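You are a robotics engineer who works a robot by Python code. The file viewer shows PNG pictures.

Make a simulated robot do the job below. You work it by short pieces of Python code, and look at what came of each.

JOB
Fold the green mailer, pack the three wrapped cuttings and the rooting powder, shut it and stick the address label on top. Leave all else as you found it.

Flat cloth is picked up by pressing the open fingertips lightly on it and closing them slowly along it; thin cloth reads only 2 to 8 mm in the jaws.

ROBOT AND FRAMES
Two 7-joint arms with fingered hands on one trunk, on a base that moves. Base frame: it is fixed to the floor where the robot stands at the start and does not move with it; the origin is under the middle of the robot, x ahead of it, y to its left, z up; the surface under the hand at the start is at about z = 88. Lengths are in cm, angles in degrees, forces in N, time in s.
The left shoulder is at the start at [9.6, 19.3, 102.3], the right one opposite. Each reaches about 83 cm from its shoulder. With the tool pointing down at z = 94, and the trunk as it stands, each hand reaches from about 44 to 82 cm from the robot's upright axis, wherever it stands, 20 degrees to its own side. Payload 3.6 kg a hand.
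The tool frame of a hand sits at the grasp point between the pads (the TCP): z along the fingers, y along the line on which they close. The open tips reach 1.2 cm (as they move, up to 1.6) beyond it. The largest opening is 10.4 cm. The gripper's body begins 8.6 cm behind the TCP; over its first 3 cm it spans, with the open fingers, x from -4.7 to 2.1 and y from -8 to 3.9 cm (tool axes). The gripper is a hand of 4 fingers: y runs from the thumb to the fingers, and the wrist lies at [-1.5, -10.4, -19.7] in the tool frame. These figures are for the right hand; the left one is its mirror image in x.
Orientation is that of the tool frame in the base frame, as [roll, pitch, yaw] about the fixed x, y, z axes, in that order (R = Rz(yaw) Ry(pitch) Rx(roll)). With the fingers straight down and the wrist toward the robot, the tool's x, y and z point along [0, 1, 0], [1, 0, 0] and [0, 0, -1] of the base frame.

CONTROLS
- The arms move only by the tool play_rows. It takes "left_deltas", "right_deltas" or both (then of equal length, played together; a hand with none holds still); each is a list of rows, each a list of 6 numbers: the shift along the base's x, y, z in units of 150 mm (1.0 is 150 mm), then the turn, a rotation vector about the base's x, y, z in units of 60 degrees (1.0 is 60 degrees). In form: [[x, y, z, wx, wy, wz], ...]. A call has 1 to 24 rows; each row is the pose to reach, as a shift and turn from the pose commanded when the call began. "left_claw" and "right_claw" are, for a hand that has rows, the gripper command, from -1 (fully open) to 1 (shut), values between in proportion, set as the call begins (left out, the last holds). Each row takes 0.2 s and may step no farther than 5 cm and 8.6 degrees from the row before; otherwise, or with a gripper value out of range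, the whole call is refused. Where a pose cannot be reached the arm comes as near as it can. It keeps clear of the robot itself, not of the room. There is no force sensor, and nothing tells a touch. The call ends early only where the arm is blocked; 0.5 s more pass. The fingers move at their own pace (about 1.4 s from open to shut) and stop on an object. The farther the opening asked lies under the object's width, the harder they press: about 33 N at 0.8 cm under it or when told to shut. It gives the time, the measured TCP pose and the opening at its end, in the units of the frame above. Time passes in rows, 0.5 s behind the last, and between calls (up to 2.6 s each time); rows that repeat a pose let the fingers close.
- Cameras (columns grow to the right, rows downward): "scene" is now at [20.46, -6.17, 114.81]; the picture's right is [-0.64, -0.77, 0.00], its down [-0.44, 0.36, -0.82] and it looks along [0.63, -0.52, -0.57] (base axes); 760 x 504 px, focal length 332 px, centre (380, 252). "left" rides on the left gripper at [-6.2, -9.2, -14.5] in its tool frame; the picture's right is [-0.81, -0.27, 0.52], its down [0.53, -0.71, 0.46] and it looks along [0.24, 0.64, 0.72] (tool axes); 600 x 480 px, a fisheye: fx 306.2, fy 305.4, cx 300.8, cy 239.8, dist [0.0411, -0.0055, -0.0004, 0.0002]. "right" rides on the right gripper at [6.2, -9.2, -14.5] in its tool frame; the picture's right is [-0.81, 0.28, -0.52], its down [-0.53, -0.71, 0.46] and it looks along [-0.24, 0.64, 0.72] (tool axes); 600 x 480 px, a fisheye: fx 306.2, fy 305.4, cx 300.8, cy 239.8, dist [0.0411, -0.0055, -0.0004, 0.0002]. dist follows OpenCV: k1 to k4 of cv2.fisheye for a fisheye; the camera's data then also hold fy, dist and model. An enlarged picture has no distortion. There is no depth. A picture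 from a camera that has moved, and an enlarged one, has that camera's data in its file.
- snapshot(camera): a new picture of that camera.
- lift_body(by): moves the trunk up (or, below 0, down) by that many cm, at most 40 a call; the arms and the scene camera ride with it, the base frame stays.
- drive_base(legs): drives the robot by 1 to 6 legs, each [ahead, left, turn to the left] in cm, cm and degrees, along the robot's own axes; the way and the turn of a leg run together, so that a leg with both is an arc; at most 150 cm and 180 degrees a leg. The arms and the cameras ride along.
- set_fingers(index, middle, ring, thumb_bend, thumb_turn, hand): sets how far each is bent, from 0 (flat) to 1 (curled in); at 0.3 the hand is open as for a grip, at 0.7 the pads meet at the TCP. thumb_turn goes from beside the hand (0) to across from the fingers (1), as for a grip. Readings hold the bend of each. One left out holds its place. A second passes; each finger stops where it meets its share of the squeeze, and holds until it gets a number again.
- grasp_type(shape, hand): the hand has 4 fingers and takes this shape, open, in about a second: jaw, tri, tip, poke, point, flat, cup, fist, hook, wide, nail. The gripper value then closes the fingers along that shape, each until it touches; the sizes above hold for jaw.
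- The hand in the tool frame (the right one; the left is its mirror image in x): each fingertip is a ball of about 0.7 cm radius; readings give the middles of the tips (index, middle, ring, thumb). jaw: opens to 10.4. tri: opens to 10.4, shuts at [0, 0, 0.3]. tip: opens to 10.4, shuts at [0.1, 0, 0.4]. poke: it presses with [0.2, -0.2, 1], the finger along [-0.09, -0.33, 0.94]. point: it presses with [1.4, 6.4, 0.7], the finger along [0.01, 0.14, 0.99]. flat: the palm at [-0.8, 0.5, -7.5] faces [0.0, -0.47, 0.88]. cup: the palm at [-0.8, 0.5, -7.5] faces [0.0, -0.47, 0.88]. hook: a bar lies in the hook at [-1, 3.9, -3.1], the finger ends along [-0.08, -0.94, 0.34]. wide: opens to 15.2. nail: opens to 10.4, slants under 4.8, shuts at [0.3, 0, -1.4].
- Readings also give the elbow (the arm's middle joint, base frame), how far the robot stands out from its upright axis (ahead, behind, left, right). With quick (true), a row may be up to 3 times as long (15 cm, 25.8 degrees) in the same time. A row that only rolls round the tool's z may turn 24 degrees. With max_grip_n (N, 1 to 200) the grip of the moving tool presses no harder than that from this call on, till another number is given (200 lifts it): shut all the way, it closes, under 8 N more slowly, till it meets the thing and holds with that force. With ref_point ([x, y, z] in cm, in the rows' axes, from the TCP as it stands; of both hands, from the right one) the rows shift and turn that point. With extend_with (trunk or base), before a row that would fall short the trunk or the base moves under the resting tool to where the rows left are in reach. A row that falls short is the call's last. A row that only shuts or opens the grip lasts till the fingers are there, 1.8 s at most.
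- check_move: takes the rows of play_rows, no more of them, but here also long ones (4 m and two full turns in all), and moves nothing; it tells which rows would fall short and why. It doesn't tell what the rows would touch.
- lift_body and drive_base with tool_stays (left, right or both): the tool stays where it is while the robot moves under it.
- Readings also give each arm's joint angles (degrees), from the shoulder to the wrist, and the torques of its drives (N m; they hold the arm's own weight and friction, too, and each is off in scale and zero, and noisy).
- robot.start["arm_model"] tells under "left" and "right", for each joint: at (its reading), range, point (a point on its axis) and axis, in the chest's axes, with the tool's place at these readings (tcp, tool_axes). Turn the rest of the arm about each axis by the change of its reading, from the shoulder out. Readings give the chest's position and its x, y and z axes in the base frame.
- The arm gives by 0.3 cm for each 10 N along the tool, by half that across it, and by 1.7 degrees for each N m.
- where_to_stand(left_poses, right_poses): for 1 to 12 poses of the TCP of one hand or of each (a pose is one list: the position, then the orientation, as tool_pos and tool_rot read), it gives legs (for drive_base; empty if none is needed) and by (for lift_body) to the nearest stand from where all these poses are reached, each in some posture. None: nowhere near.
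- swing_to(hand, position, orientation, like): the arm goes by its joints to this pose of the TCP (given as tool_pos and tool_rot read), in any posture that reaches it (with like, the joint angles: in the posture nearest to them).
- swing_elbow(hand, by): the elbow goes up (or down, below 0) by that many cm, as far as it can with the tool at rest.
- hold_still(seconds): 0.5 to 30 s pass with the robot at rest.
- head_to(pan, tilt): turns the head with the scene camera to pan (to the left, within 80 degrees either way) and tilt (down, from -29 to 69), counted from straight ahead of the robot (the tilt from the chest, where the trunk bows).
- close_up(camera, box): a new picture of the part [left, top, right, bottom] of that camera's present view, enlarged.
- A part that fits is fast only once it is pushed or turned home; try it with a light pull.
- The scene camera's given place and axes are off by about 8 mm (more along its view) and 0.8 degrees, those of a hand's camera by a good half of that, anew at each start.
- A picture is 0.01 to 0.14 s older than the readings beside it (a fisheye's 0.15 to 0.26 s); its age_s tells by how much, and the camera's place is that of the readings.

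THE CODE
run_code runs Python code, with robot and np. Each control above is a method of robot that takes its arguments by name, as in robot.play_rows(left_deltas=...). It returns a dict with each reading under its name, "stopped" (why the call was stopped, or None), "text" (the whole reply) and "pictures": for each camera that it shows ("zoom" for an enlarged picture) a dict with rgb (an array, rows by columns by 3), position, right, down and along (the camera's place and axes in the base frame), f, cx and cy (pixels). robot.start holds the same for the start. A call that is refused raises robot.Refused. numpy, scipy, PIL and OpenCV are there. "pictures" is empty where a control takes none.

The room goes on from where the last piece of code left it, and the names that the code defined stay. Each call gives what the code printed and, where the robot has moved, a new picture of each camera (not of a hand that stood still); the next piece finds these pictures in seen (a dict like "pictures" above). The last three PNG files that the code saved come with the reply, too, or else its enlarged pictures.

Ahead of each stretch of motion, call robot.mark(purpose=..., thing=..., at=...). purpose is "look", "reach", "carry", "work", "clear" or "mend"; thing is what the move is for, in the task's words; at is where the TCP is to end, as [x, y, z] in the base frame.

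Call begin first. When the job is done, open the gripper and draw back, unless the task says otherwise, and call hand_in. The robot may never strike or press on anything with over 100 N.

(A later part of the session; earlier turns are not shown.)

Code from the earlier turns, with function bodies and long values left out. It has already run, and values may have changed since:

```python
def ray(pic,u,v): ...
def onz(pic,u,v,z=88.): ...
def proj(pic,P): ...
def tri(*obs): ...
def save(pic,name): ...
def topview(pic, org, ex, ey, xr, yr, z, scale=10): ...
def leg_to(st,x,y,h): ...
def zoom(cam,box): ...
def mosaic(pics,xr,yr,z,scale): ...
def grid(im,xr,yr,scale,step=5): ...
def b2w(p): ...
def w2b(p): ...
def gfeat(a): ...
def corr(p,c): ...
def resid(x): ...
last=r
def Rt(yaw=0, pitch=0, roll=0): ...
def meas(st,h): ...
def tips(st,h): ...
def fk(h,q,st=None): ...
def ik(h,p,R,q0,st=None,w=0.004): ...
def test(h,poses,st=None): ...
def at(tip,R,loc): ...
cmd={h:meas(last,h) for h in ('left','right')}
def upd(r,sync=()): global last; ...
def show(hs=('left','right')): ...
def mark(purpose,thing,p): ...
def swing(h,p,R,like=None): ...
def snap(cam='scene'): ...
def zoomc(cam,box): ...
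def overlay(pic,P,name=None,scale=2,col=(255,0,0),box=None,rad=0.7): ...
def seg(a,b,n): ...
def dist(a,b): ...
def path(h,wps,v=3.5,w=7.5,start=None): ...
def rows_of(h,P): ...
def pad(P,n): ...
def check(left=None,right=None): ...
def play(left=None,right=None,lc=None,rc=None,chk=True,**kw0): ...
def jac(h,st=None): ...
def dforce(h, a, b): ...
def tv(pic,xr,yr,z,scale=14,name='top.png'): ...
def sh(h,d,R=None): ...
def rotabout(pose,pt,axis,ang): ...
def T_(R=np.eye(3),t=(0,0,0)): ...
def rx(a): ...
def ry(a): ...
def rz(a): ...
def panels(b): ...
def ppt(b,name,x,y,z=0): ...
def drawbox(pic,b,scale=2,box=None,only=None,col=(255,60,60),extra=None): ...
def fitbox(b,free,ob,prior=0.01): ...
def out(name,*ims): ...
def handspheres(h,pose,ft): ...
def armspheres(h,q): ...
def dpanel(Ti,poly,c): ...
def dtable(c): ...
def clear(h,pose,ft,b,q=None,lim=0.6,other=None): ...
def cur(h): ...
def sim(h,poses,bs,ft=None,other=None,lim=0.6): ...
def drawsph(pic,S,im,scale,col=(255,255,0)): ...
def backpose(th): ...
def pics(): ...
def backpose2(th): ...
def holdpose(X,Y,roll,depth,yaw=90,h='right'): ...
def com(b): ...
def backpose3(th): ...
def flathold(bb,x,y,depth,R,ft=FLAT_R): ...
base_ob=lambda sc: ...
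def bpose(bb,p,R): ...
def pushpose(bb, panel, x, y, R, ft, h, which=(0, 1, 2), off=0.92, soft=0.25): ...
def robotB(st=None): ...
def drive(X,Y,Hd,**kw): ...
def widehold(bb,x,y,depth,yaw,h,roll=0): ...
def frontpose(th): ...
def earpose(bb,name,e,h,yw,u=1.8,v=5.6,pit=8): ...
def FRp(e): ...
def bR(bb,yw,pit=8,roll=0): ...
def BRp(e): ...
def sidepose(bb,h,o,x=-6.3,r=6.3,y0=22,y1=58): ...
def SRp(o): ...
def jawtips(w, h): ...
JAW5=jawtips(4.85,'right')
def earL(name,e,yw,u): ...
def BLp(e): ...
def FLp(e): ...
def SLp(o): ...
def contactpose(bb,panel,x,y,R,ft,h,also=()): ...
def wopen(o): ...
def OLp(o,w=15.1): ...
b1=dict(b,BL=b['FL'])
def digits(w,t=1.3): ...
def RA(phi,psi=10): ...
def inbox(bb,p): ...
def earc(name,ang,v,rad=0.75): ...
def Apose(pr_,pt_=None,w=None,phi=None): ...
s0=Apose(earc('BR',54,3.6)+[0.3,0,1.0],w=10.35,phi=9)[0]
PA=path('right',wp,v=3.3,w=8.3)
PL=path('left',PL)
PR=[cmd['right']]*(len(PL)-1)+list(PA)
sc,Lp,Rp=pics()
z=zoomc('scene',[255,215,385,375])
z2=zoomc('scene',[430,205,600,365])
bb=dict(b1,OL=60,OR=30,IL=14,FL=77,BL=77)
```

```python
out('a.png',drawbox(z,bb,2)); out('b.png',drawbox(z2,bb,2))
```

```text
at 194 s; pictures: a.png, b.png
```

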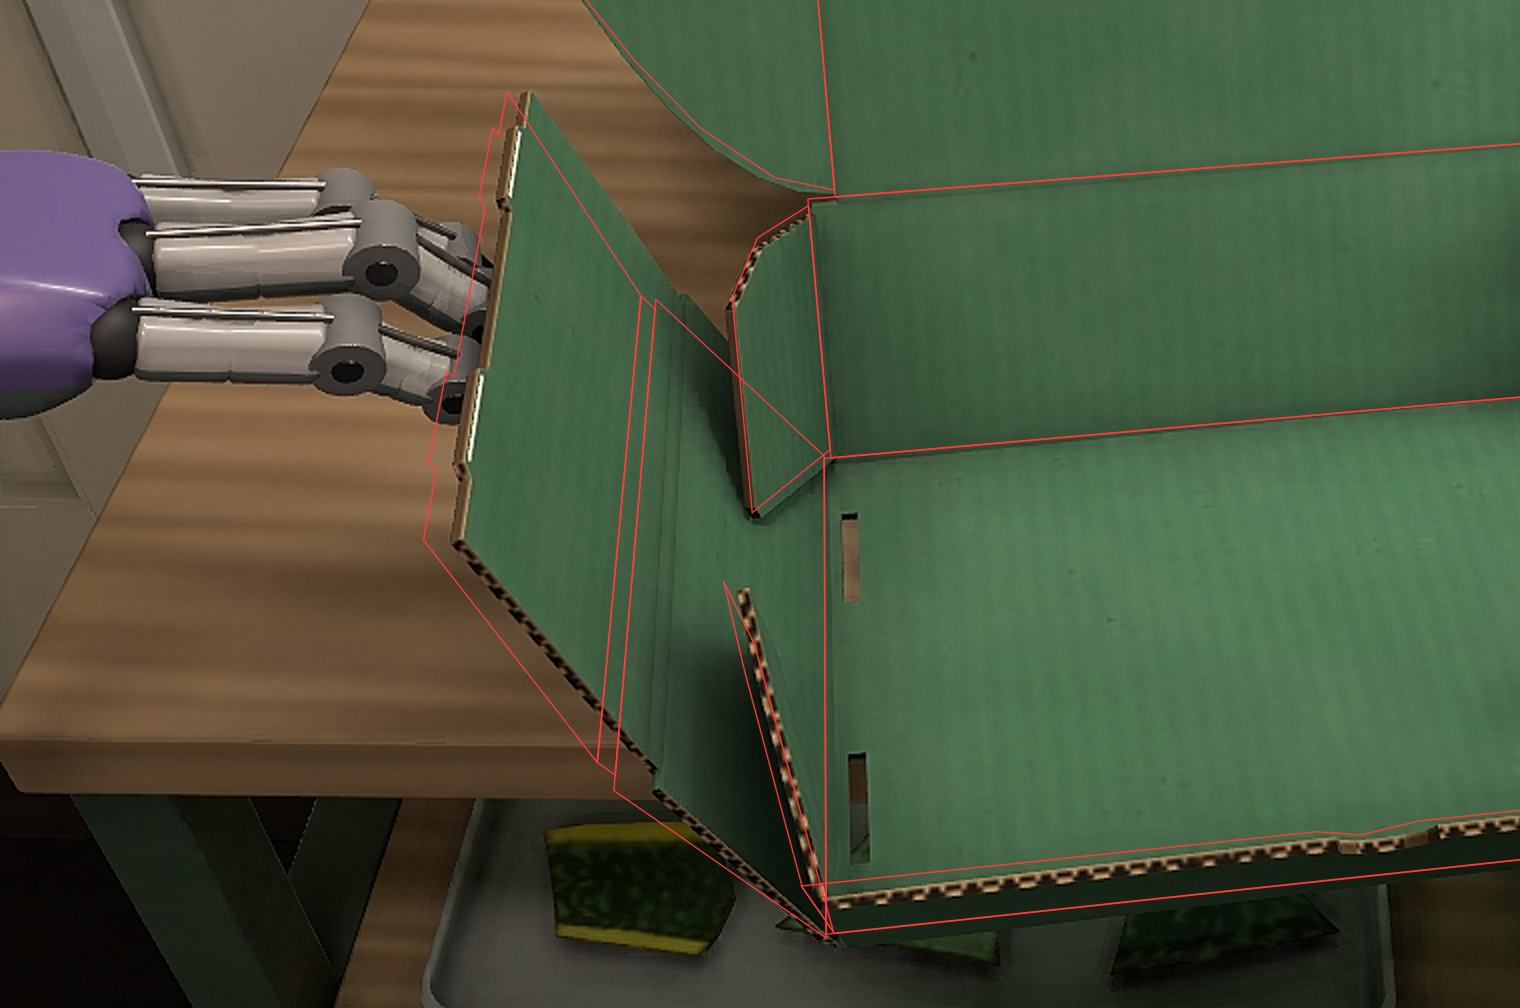

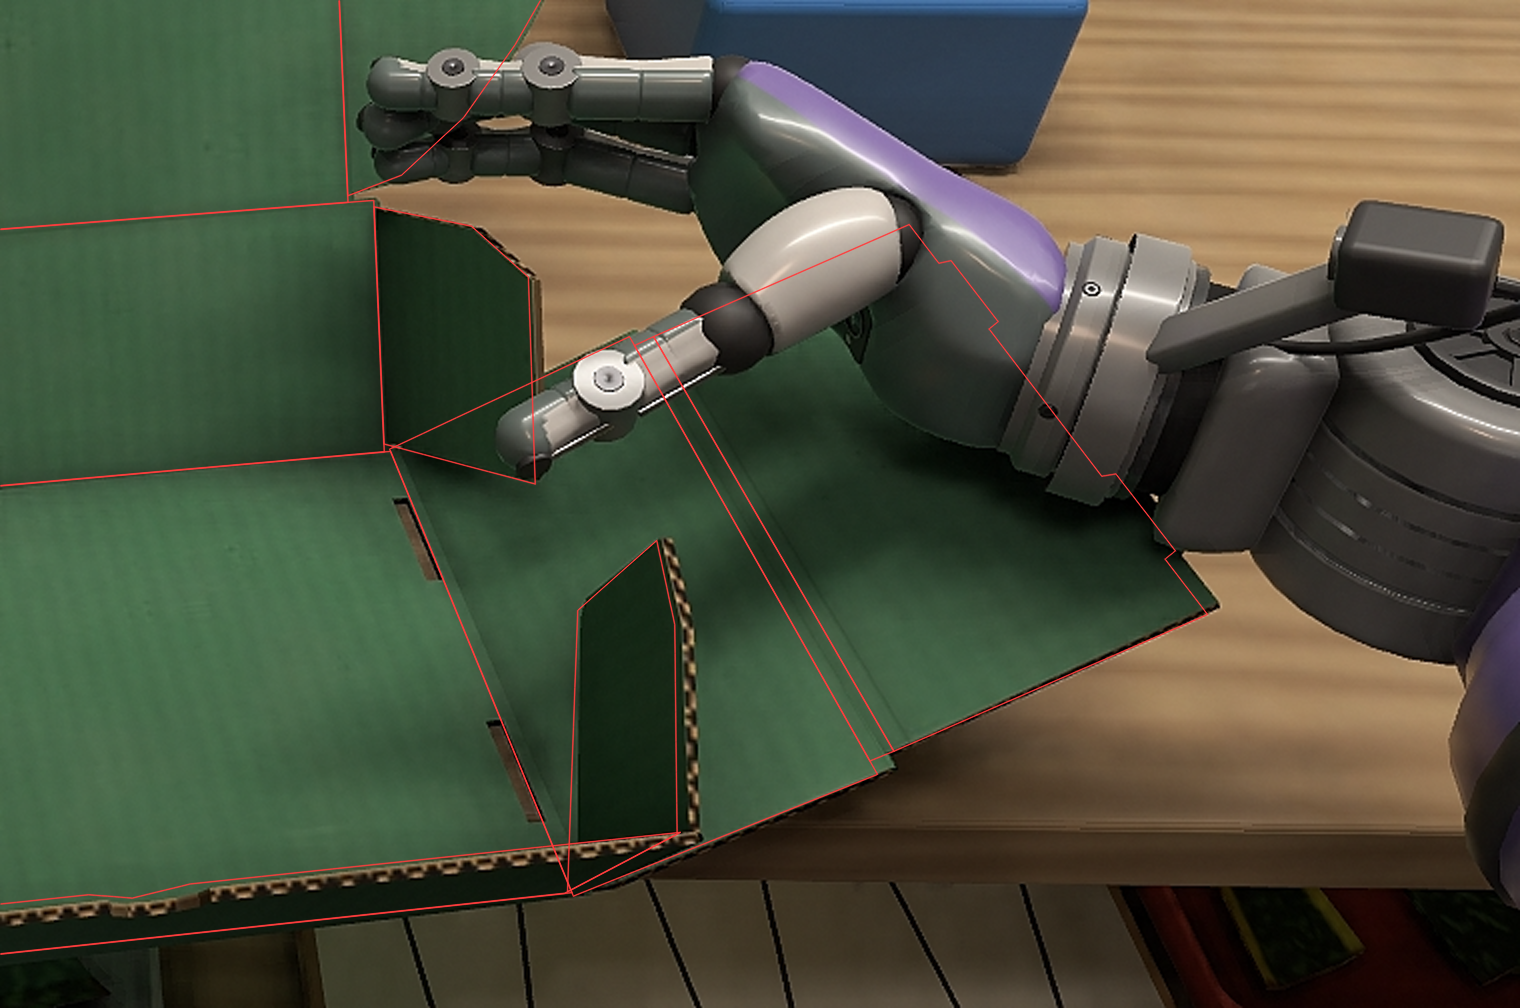

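```python
def O(pic,s,*L): return [(pic,n,x,y,(u/s,v/s)) for n,x,y,u,v in L]
ob=O(z,2,('IL',7.35,7.65,533,93),('IL',-7.35,7.65,463,542),('OL',8,7.85,686,295),('OL',-8,7.85,659,788),('base',7.9,12.2,830,460),('FL',-6.05,7.4,748,590),('BL',.3,7.4,759,517),('F',-7.8,12,829,897),('B',7.8,12,811,203))
ob+=O(z2,2,('base',7.9,-12.2,392,450),('FR',-6.05,-7.4,663,540),('FR',-.3,-7.4,581,607),('F',-7.8,-12,690,831),('BR',6.05,-7.4,528,277),('B',7.8,-12,376,207),('OR',-8,-7.85,893,764),('IR',-7.35,-7.65,1217,603))
b2=fitbox(bb,['x','y','yaw','F','B','FL','BL','FR','BR','OL','IL','OR'],ob)
print({k:round(float(v),1) for k,v in b2.items()})
bold=b1; b1=b2
for nm in ('BR','FR'):
  for ang in (56,66,75,91):
    print(nm,ang,[earc(nm,ang,v) for v in (1,3.8,4.9)])
bs=[];Ps=[]
for B_ in (56,65,74,83,91):
    a=Apose(earc('BR',B_,3.8),w=10.35,phi=np.interp(B_,[56,91],[9,4]))
    Ps.append(a[0]); bs.append(dict(b1,B=B_,BR=np.interp(B_,[56,91],[75,80])))
sim('right',Ps,bs,lim=0.8)
```

```text
{'x': 45.68, 'y': 15.51, 'yaw': 8.42, 'F': 65.85, 'B': 55.78, 'FL': 78.76, 'BL': 76.48, 'FR': 75.42, 'BR': 76.54, 'OL': 65.6, 'IL': 6.5, 'OR': 30.7} res [0.8 0.3 0.2 0.3 0.8 0.3 0.4 1.1 0.3 0.6 0.5 0.1 1.5 0.4 1.2 0.7 0.1]
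{'x': 45.7, 'y': 15.5, 'z': 88.2, 'yaw': 8.4, 'tilt': 0.0, 'roll': 0.0, 'F': 65.9, 'B': 55.8, 'lid': 0.0, 'tuck': 0.0, 'FL': 78.8, 'FR': 75.4, 'BL': 76.5, 'BR': 76.5, 'DL': 0.0, 'DR': 0.0, 'OL': 65.6, 'OR': 30.7, 'SL': 0.0, 'SR': 0.0, 'IL': 6.5, 'IR': 0.0}
BR 56 [array([ 11.73, -13.05,   7.42]), array([  9.38, -13.05,   8.8 ]), array([  8.45, -13.05,   9.34])]
BR 66 [array([ 10.38, -13.05,   7.97]), array([  7.83, -13.05,   8.92]), array([  6.82, -13.05,   9.29])]
BR 75 [array([  9.11, -13.05,   8.26]), array([  6.43, -13.05,   8.8 ]), array([  5.38, -13.05,   9.01])]
BR 91 [array([  6.78, -13.05,   8.27]), array([  4.06, -13.05,   8.05]), array([  2.99, -13.05,   7.97])]
FR 56 [array([-11.73, -13.05,   7.41]), array([ -9.39, -13.05,   8.79]), array([ -8.47, -13.05,   9.33])]
FR 66 [array([-10.39, -13.05,   7.97]), array([ -7.84, -13.05,   8.91]), array([ -6.84, -13.05,   9.28])]
FR 75 [array([ -9.11, -13.05,   8.26]), array([ -6.45, -13.05,   8.79]), array([ -5.4 , -13.05,   9.  ])]
FR 91 [array([ -6.79, -13.05,   8.27]), array([ -4.08, -13.05,   8.05]), array([ -3.02, -13.05,   7.97])]
0 [50.5  4.9 98.6] e0.0 [ 52  35 -19  72 124 -54  -9] ['BR:f2_75 0.3out', 'IR:flange -1.1in']
1 [49.1  4.7 98.8] e0.0 [ 47  32 -12  77 116 -57  -3] ['BR:f2_75 0.4out', 'IR:flange -0.7in']
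2 [47.8  4.5 98.9] e0.0 [ 44  31  -7  81 112 -59   2] ['BR:f2_75 0.4out', 'IR:flange -0.6in']
3 [46.5  4.3 98.7] e0.0 [ 41  30  -4  84 108 -61   5] ['BR:f2_75 0.4out', 'IR:flange -0.6in']
4 [45.4  4.1 98.4] e0.0 [ 39  29  -1  87 106 -62   7] ['BR:f2_100 0.4in', 'IR:flange -0.8in']
at 194 s; pictures: none, as the robot has not moved
```

```python
def rearP(B_,dz=0): return Apose(earc('BR',B_,3.8)-np.array([0,0,dz]),w=10.35,phi=np.interp(B_,[56,91],[9,4]))[0]
PR=[rearP(56,0.1),rearP(60,0.35),rearP(66,0.4),rearP(72,0.4)]
mark('work','back wall of the mailer (raised by its right ear)',rearP(91)[0])
r=play(right=PR)
show(('right',))
sc,Lp,Rp=pics()
z2=zoomc('scene',[300,110,600,365])
bb=dict(b1,B=72)
out('a.png',drawbox(z2,bb,2))
out('b.png',drawbox(Lp,bb,1.5),drawbox(Rp,bb,1.5))
```

```text
right tcp [48.05  4.44 98.48] dev [-0.02 -0.06 -0.01] rot dev [ 0.04 -0.3  -0.1 ] w 10.36 bend [0.3, 0.3, 0.3, 0.29, 0.97]
   tips [[53.5, 5.7, 99.7], [53.9, 5.5, 98.1], [54.4, 4.8, 96.6], [42.1, 3.7, 97.8]]
   q [51.8, 45.3, -32.7, 78.8, 139.9, -45.5, -12.8] tau [11.92, 7.0, 5.48, 3.69, 0.3, -0.08, 0.01] elbow [ 12.3  -21.76 102.76]
at 196 s; pictures: scene, right, a.png, b.png
```

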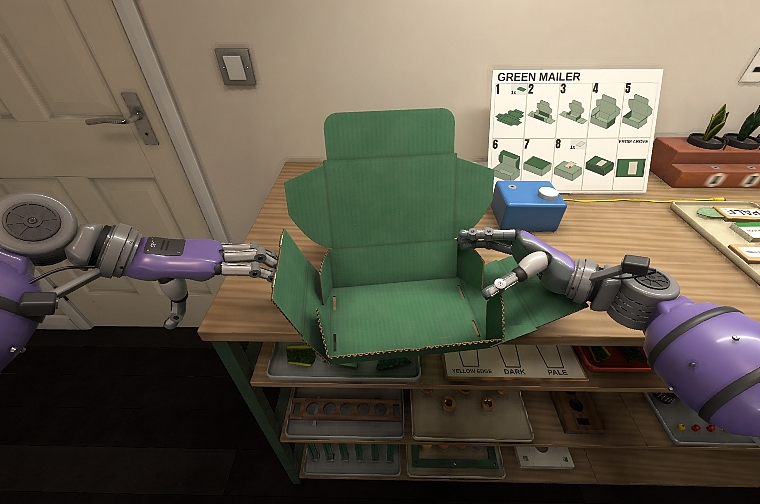

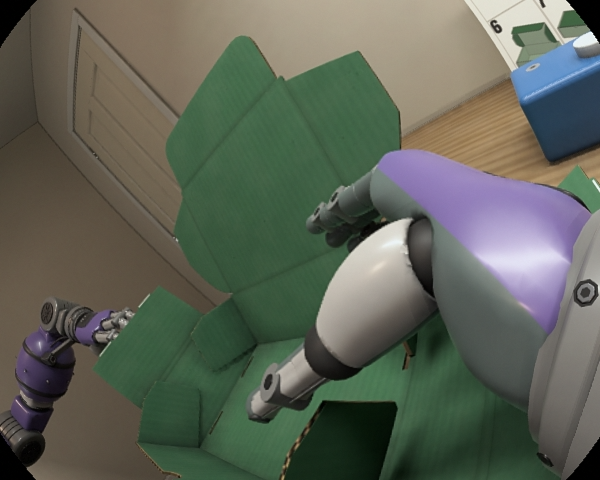

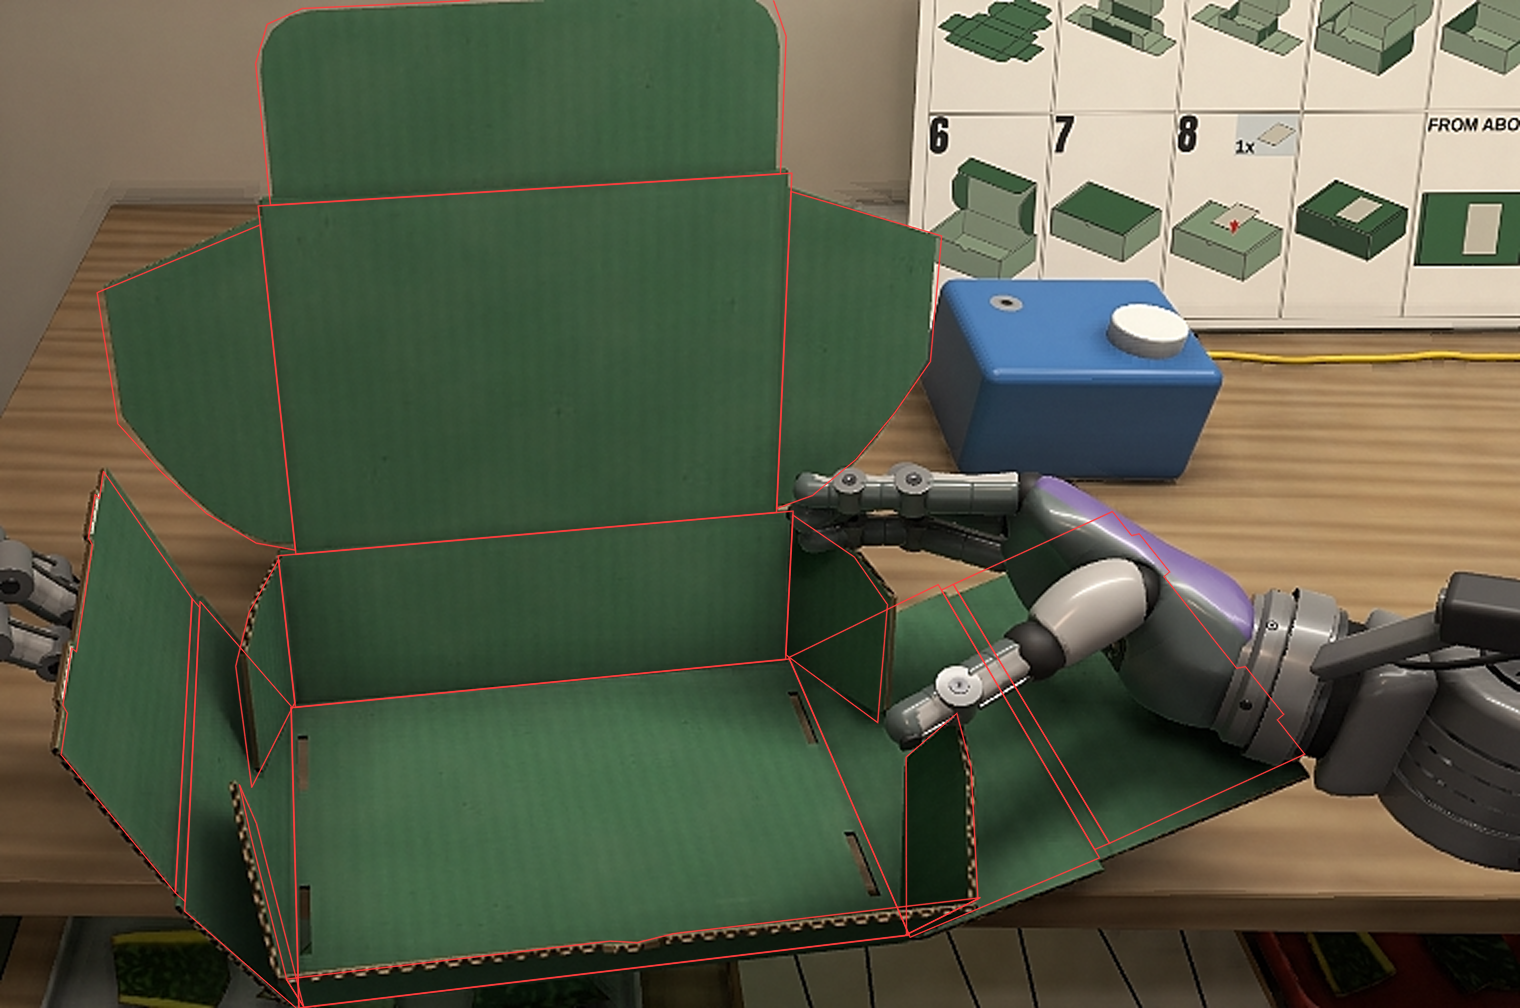

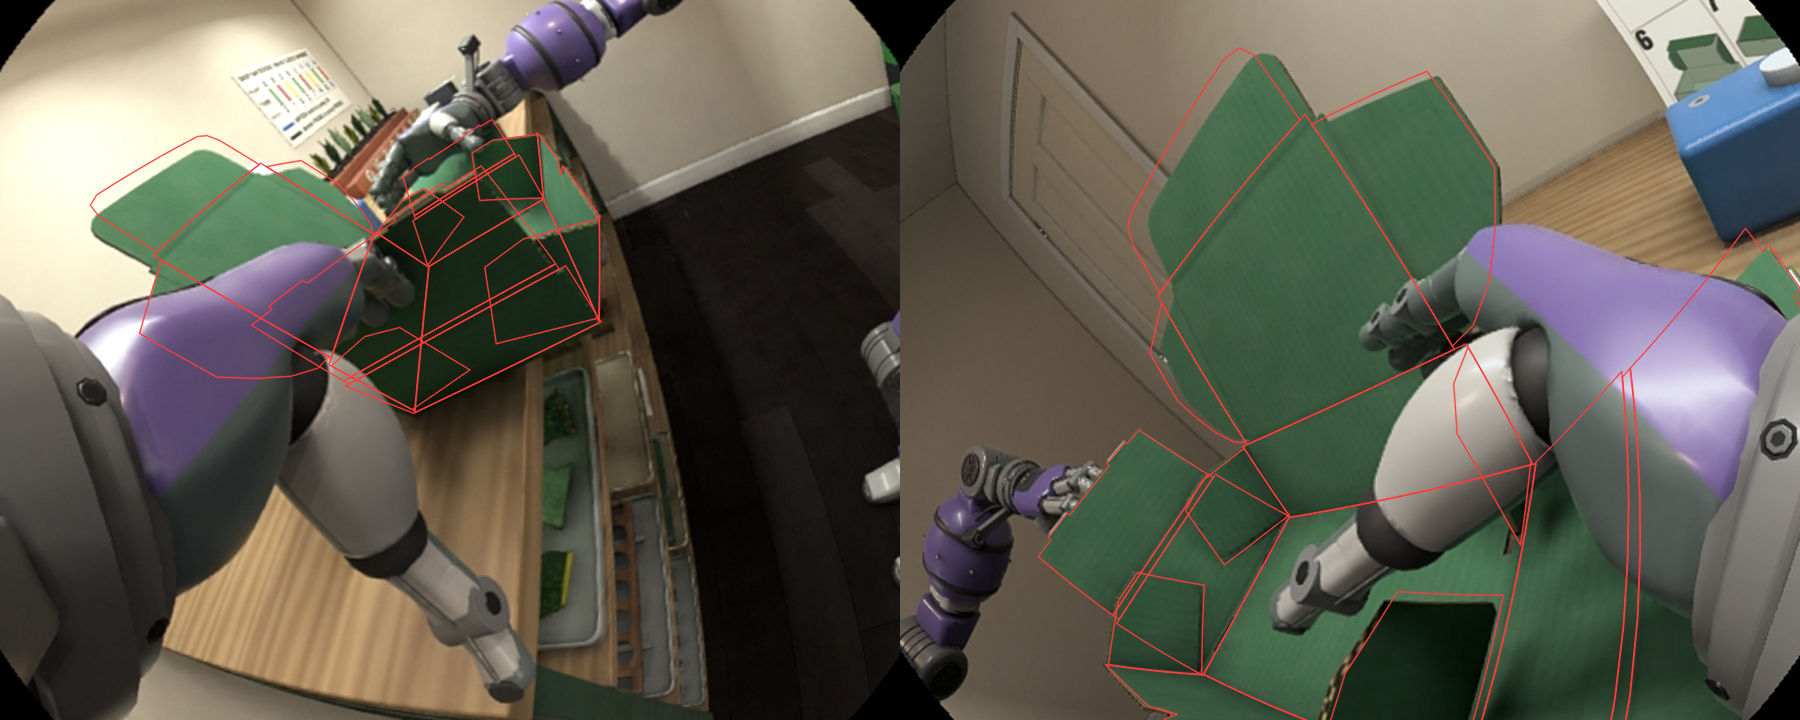

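```python
PR=[rearP(78,0.45),rearP(84,0.45),rearP(90,0.4)]
r=play(right=PR)
show(('right',))
print([inbox(b1,t) for t in tips(last,'right')])
sc,Lp,Rp=pics()
z2=zoomc('scene',[300,190,570,370])
bb=dict(b1,B=86,OR=24)
out('a.png',drawbox(z2,bb,2))
out('b.png',drawbox(Lp,bb,1.5),drawbox(Rp,bb,1.5))
```

```text
right tcp [45.5   4.   98.12] dev [ 0.01 -0.12  0.1 ] rot dev [ 0.03 -0.4   0.08] w 10.36 bend [0.3, 0.3, 0.29, 0.29, 0.97]
   tips [[51.0, 5.3, 99.1], [51.4, 5.1, 97.4], [51.8, 4.5, 95.9], [39.6, 3.3, 97.7]]
   q [48.1, 50.2, -33.4, 85.1, 142.4, -42.6, -11.5] tau [8.94, 7.34, 4.51, 2.86, 0.01, -0.4, 0.07] elbow [ 10.1  -23.44 103.69]
[array([  3.77, -10.88,  10.84]), array([  4.11, -11.11,   9.21]), array([  4.41, -11.76,   7.7 ]), array([ -7.85, -11.23,   9.43])]
at 197 s; pictures: scene, right, a.png, b.png
```

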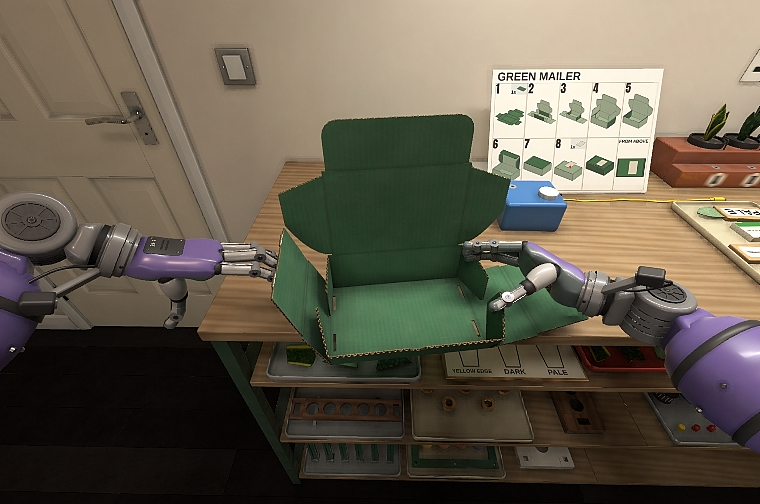

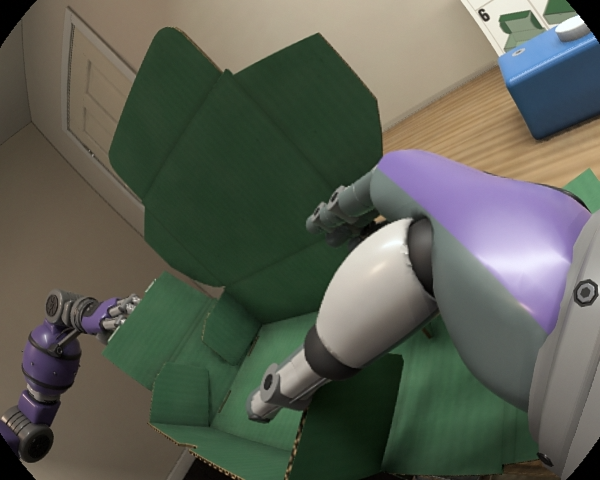

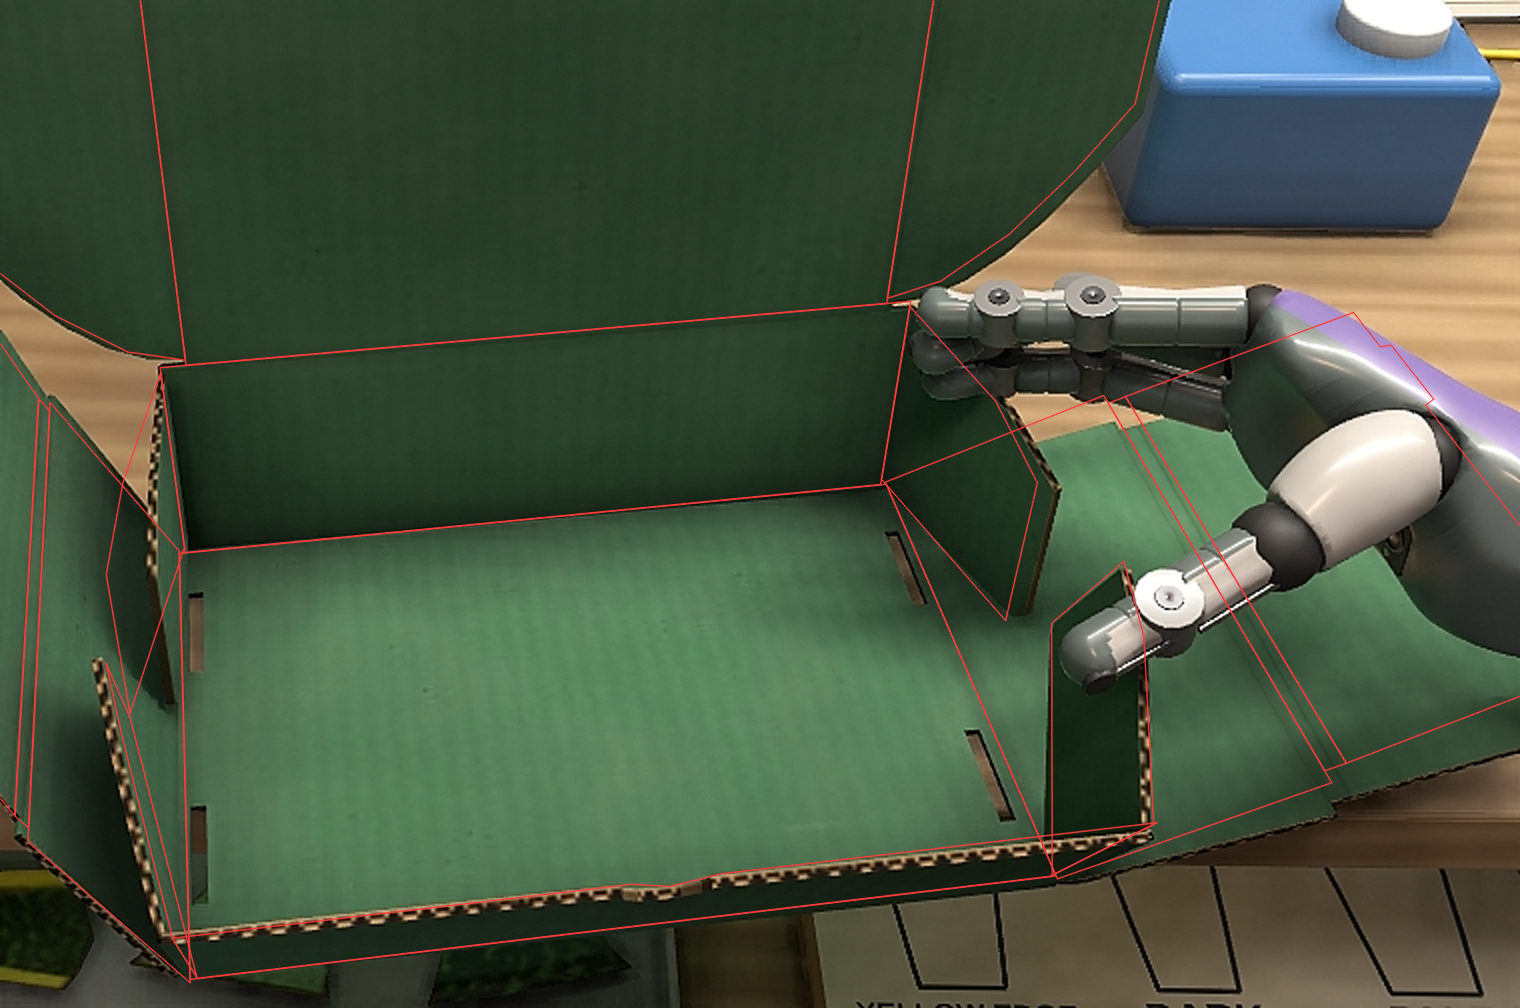

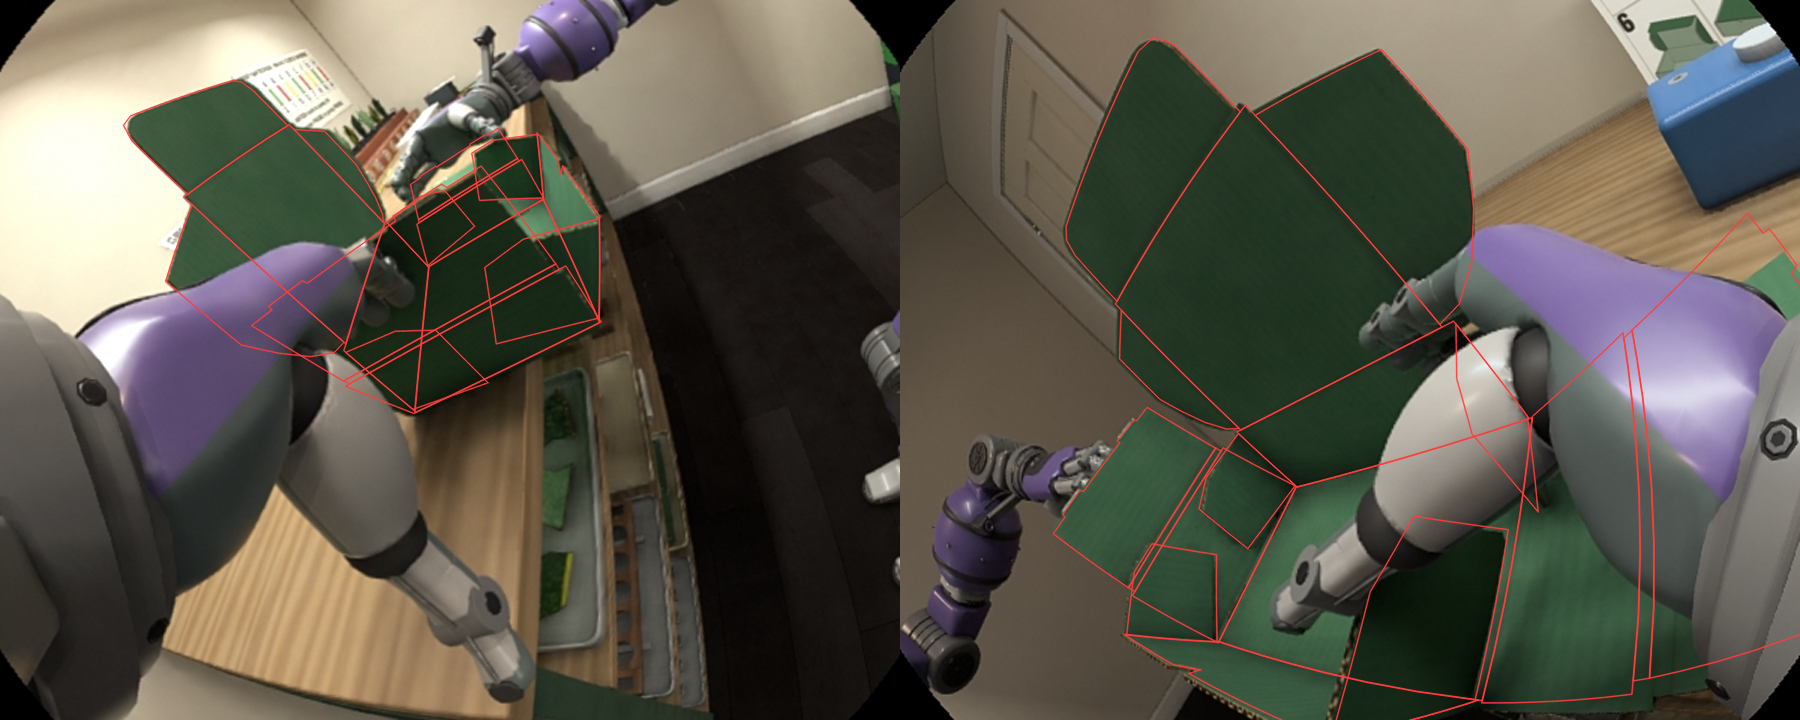

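```python
def bothP(F_,dzr=0.4,dzf=0.3,v=3.8):
    a=Apose(earc('BR',91,3.8)-np.array([0,0,dzr]), earc('FR',F_,v,0.8)-np.array([0,0,dzf]))
    return a[0],float(a[1])
for F_ in (66,72,78,84,91): print(F_,bothP(F_)[1],inbox(b1,bothP(F_)[0][0]))
mark('work','front wall of the mailer (raised by its right ear)',bothP(91)[0][0])
P,w=bothP(66,0.4,0.2)
P1,w1=bothP(72);P2,w2=bothP(78)
r=play(right=[P])
r=play(right=[P1,P2],rc=1-2*w2/10.4)
show(('right',))
print([inbox(b1,t) for t in tips(last,'right')])
sc,Lp,Rp=pics()
z2=zoomc('scene',[300,190,570,370])
bb=dict(b1,B=87,OR=14,F=78,BL=87,BR=73)
out('a.png',drawbox(z2,bb,2))
out('b.png',drawbox(Lp,bb,1.5),drawbox(Rp,bb,1.5))
```

```text
66 10.127452181906008 [ -2.07 -11.25   9.24]
72 8.802745971687536 [ -1.61 -11.36   9.23]
78 7.482623330757699 [ -1.17 -11.43   9.17]
84 6.18972844047569 [ -0.75 -11.43   9.04]
91 4.750301309554411 [ -0.32 -11.46   8.82]
right tcp [46.26  4.04 97.59] dev [0.06 0.   0.2 ] rot dev [-0.05  0.11  0.2 ] w 6.41 bend [0.46, 0.44, 0.4, 0.45, 0.99]
   tips [[49.7, 5.2, 98.7], [50.4, 4.9, 97.3], [51.4, 4.4, 96.1], [43.0, 4.0, 97.0]]
   q [45.8, 44.3, -27.3, 80.4, 141.3, -47.4, -20.0] tau [9.18, 6.69, 5.23, 3.12, 0.09, 0.05, -0.08] elbow [ 10.37 -21.65 101.  ]
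[array([  2.46, -10.8 ,  10.52]), array([  3.1 , -11.16,   9.1 ]), array([  4.  , -11.84,   7.86]), array([ -4.38, -11.01,   8.82])]
at 198 s; pictures: scene, right, a.png, b.png
```

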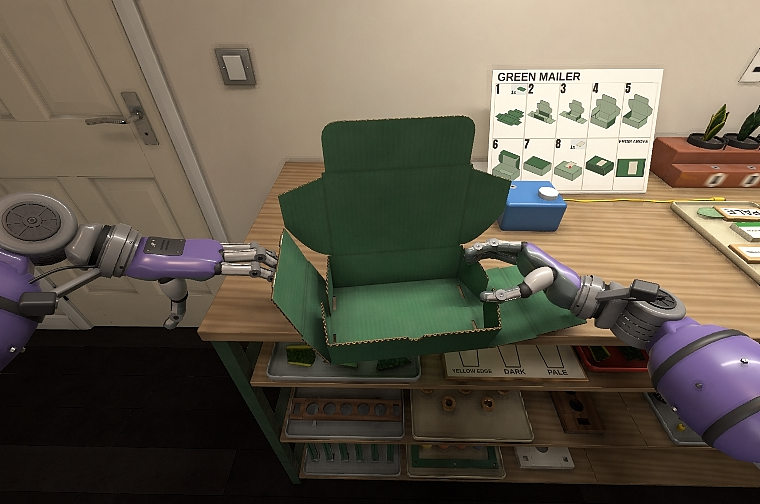

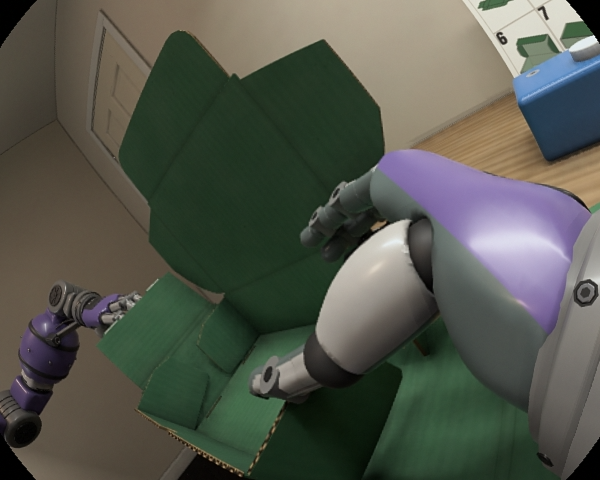

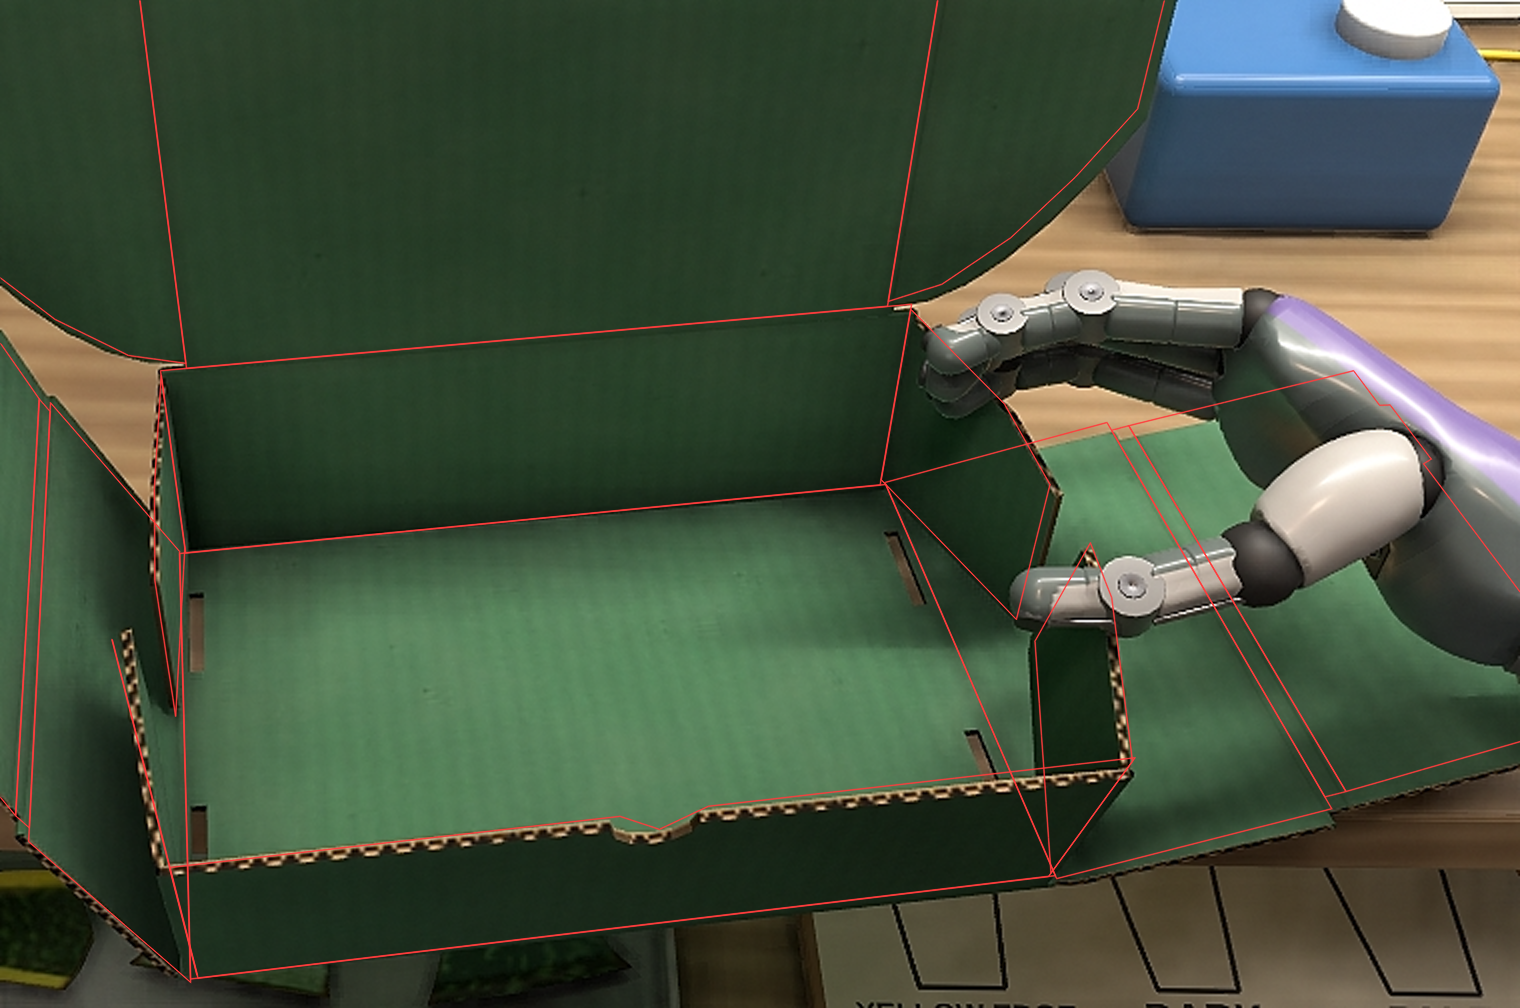

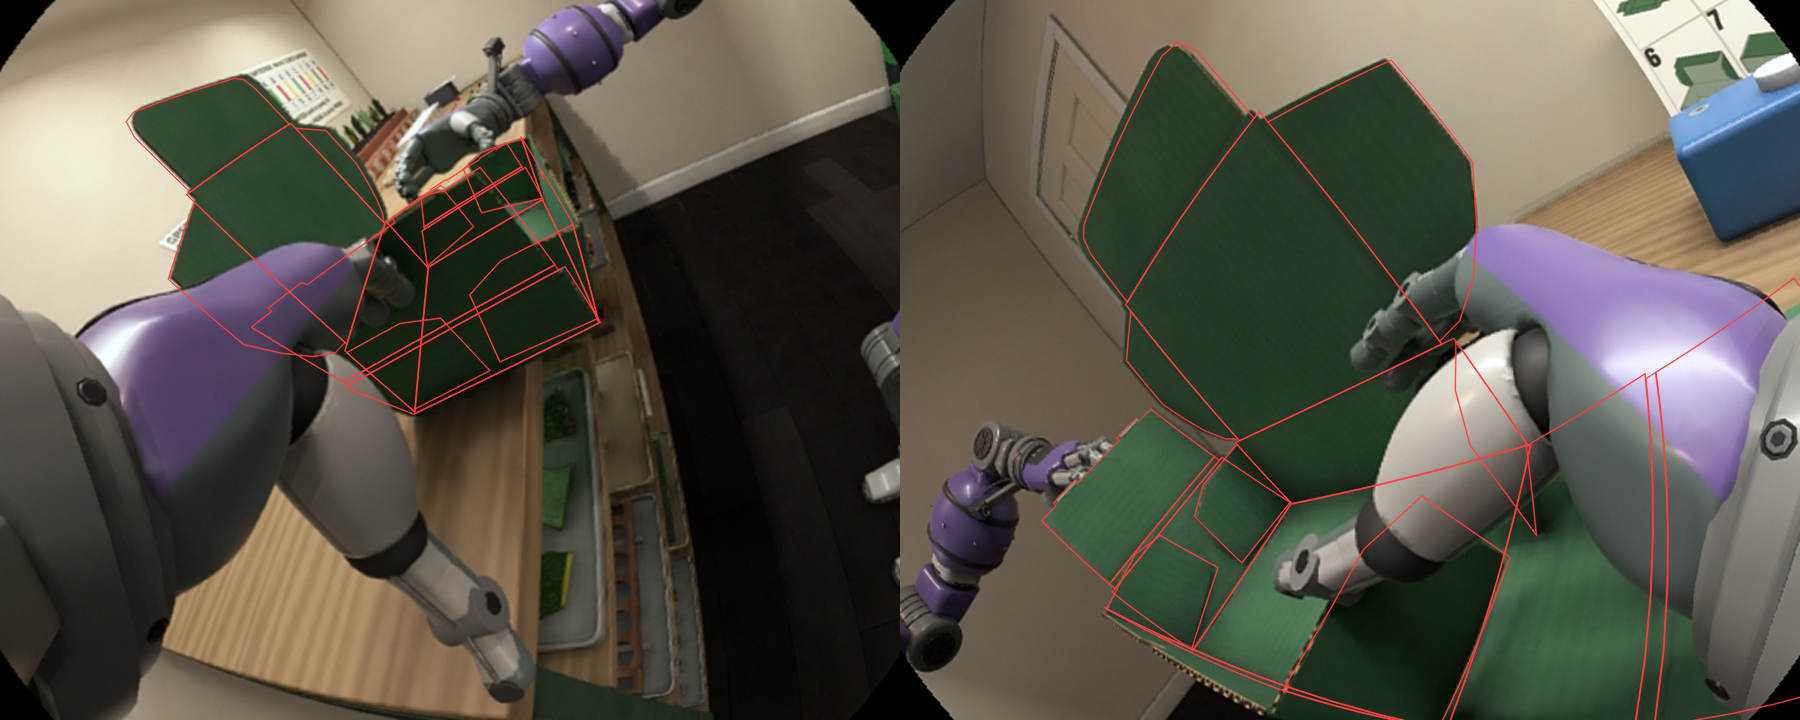

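```python
r=robot.snapshot(camera='scene')
print(r.keys()); print(r['text'][:1500])
z3=zoomc('right',[220,330,420,480])
z4=zoomc('left',[230,50,400,180])
out('a.png',drawbox(z3,bb,1.5),drawbox(z4,bb,1.5))
```

```text
dict_keys(['stopped', 'text', 'taken', 'pictures'])
taken
at 198 s; pictures: a.png
```

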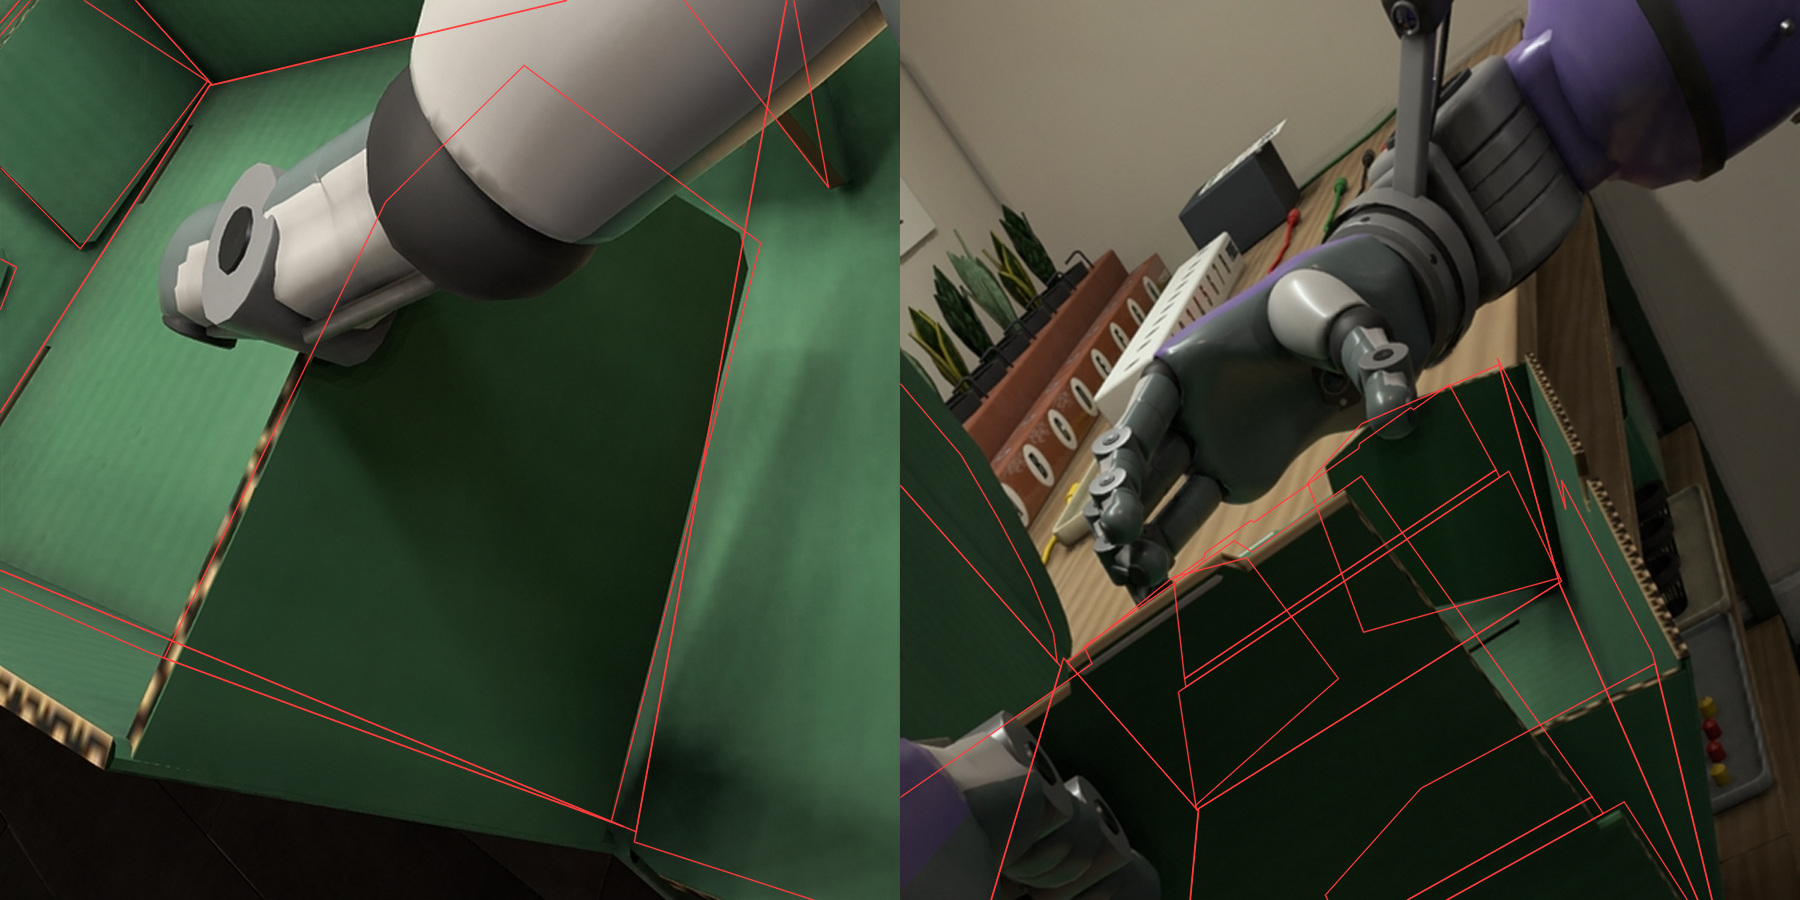

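```python
p,R=meas(last,'right')
print((np.array(tips(last,'right'))-p)@R)
print('JAW5',JAW5); print(jawtips(6.41,'right')); print(jawtips(7.48,'right'))
print({k:v for k,v in last.items() if k.startswith('right') or k in('stopped','time')})
print(1-2*w2/10.4)
```

```text
[[ 0.51  3.73  0.54]
 [-1.05  4.07  0.45]
 [-2.54  4.7   0.02]
 [ 0.2  -3.32  0.41]]
JAW5 [[ 0.6   3.14  0.38]
 [-1.12  3.14  0.41]
 [-2.75  3.14  0.  ]
 [ 0.05 -3.14  0.3 ]]
[[ 0.6   3.92  0.44]
 [-1.12  3.92  0.47]
 [-2.75  3.92  0.06]
 [ 0.05 -3.92  0.36]]
[[ 0.6   4.46  0.48]
 [-1.12  4.46  0.51]
 [-2.75  4.46  0.1 ]
 [ 0.05 -4.46  0.4 ]]
{'stopped': None, 'right_tool_pos': [32.54, -33.13, 97.59], 'right_tool_rot': [130.3, -74.7, 96.8], 'right_grip_width': 6.41, 'right_shape': 'jaw', 'right_bend': [0.46, 0.44, 0.4, 0.45, 0.99], 'right_fingertips': [[0.51, 3.73, 0.54], [-1.05, 4.07, 0.45], [-2.54, 4.7, 0.02], [0.2, -3.32, 0.41]], 'right_joint angles': [45.8, 44.3, -27.3, 80.4, 141.3, -47.4, -20.0], 'right_joint torques': [9.18, 6.69, 5.23, 3.12, 0.09, 0.05, -0.08], 'right_elbow': [-10.11, -21.77, 101.0], "right joints allow a turn about the tool's z of": [150.0, -60.0]}
-0.43896602514571126
at 198 s; pictures: none, as the robot has not moved
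```

```python
P1,w1=bothP(84,0.4,0.4);P2,w2=bothP(91,0.45,0.5)
r=play(right=[P1,P2],rc=1-2*5.3/10.4)
show(('right',))
print([inbox(b1,t) for t in tips(last,'right')], last['right_fingertips'])
sc,Lp,Rp=pics()
z2=zoomc('scene',[300,190,570,370])
bb=dict(b1,B=87,OR=12,F=88,BL=87,FL=87,BR=73,FR=73)
out('a.png',drawbox(z2,bb,2))
out('b.png',drawbox(Lp,bb,1.5),drawbox(Rp,bb,1.5))
```

```text
right tcp [47.11  4.09 97.16] dev [ 0.09 -0.03  0.25] rot dev [-0.29 -0.06  0.23] w 5.35 bend [0.5, 0.5, 0.54, 0.49, 0.99]
   tips [[50.0, 5.1, 98.8], [50.6, 4.8, 97.2], [50.8, 4.0, 95.7], [43.7, 3.9, 96.0]]
   q [46.2, 38.9, -23.2, 74.3, 141.9, -53.0, -30.8] tau [8.36, 5.77, 3.31, 3.05, -0.39, -0.02, -0.15] elbow [ 11.36 -19.69  99.87]
[array([  2.74, -10.98,  10.55]), array([  3.3 , -11.31,   8.99]), array([  3.36, -12.15,   7.48]), array([ -3.62, -11.23,   7.73])] [[0.55, 3.37, 0.42], [-1.14, 3.36, 0.39], [-2.7, 2.88, -0.18], [0.09, -3.57, 0.29]]
at 200 s; pictures: scene, right, a.png, b.png
```

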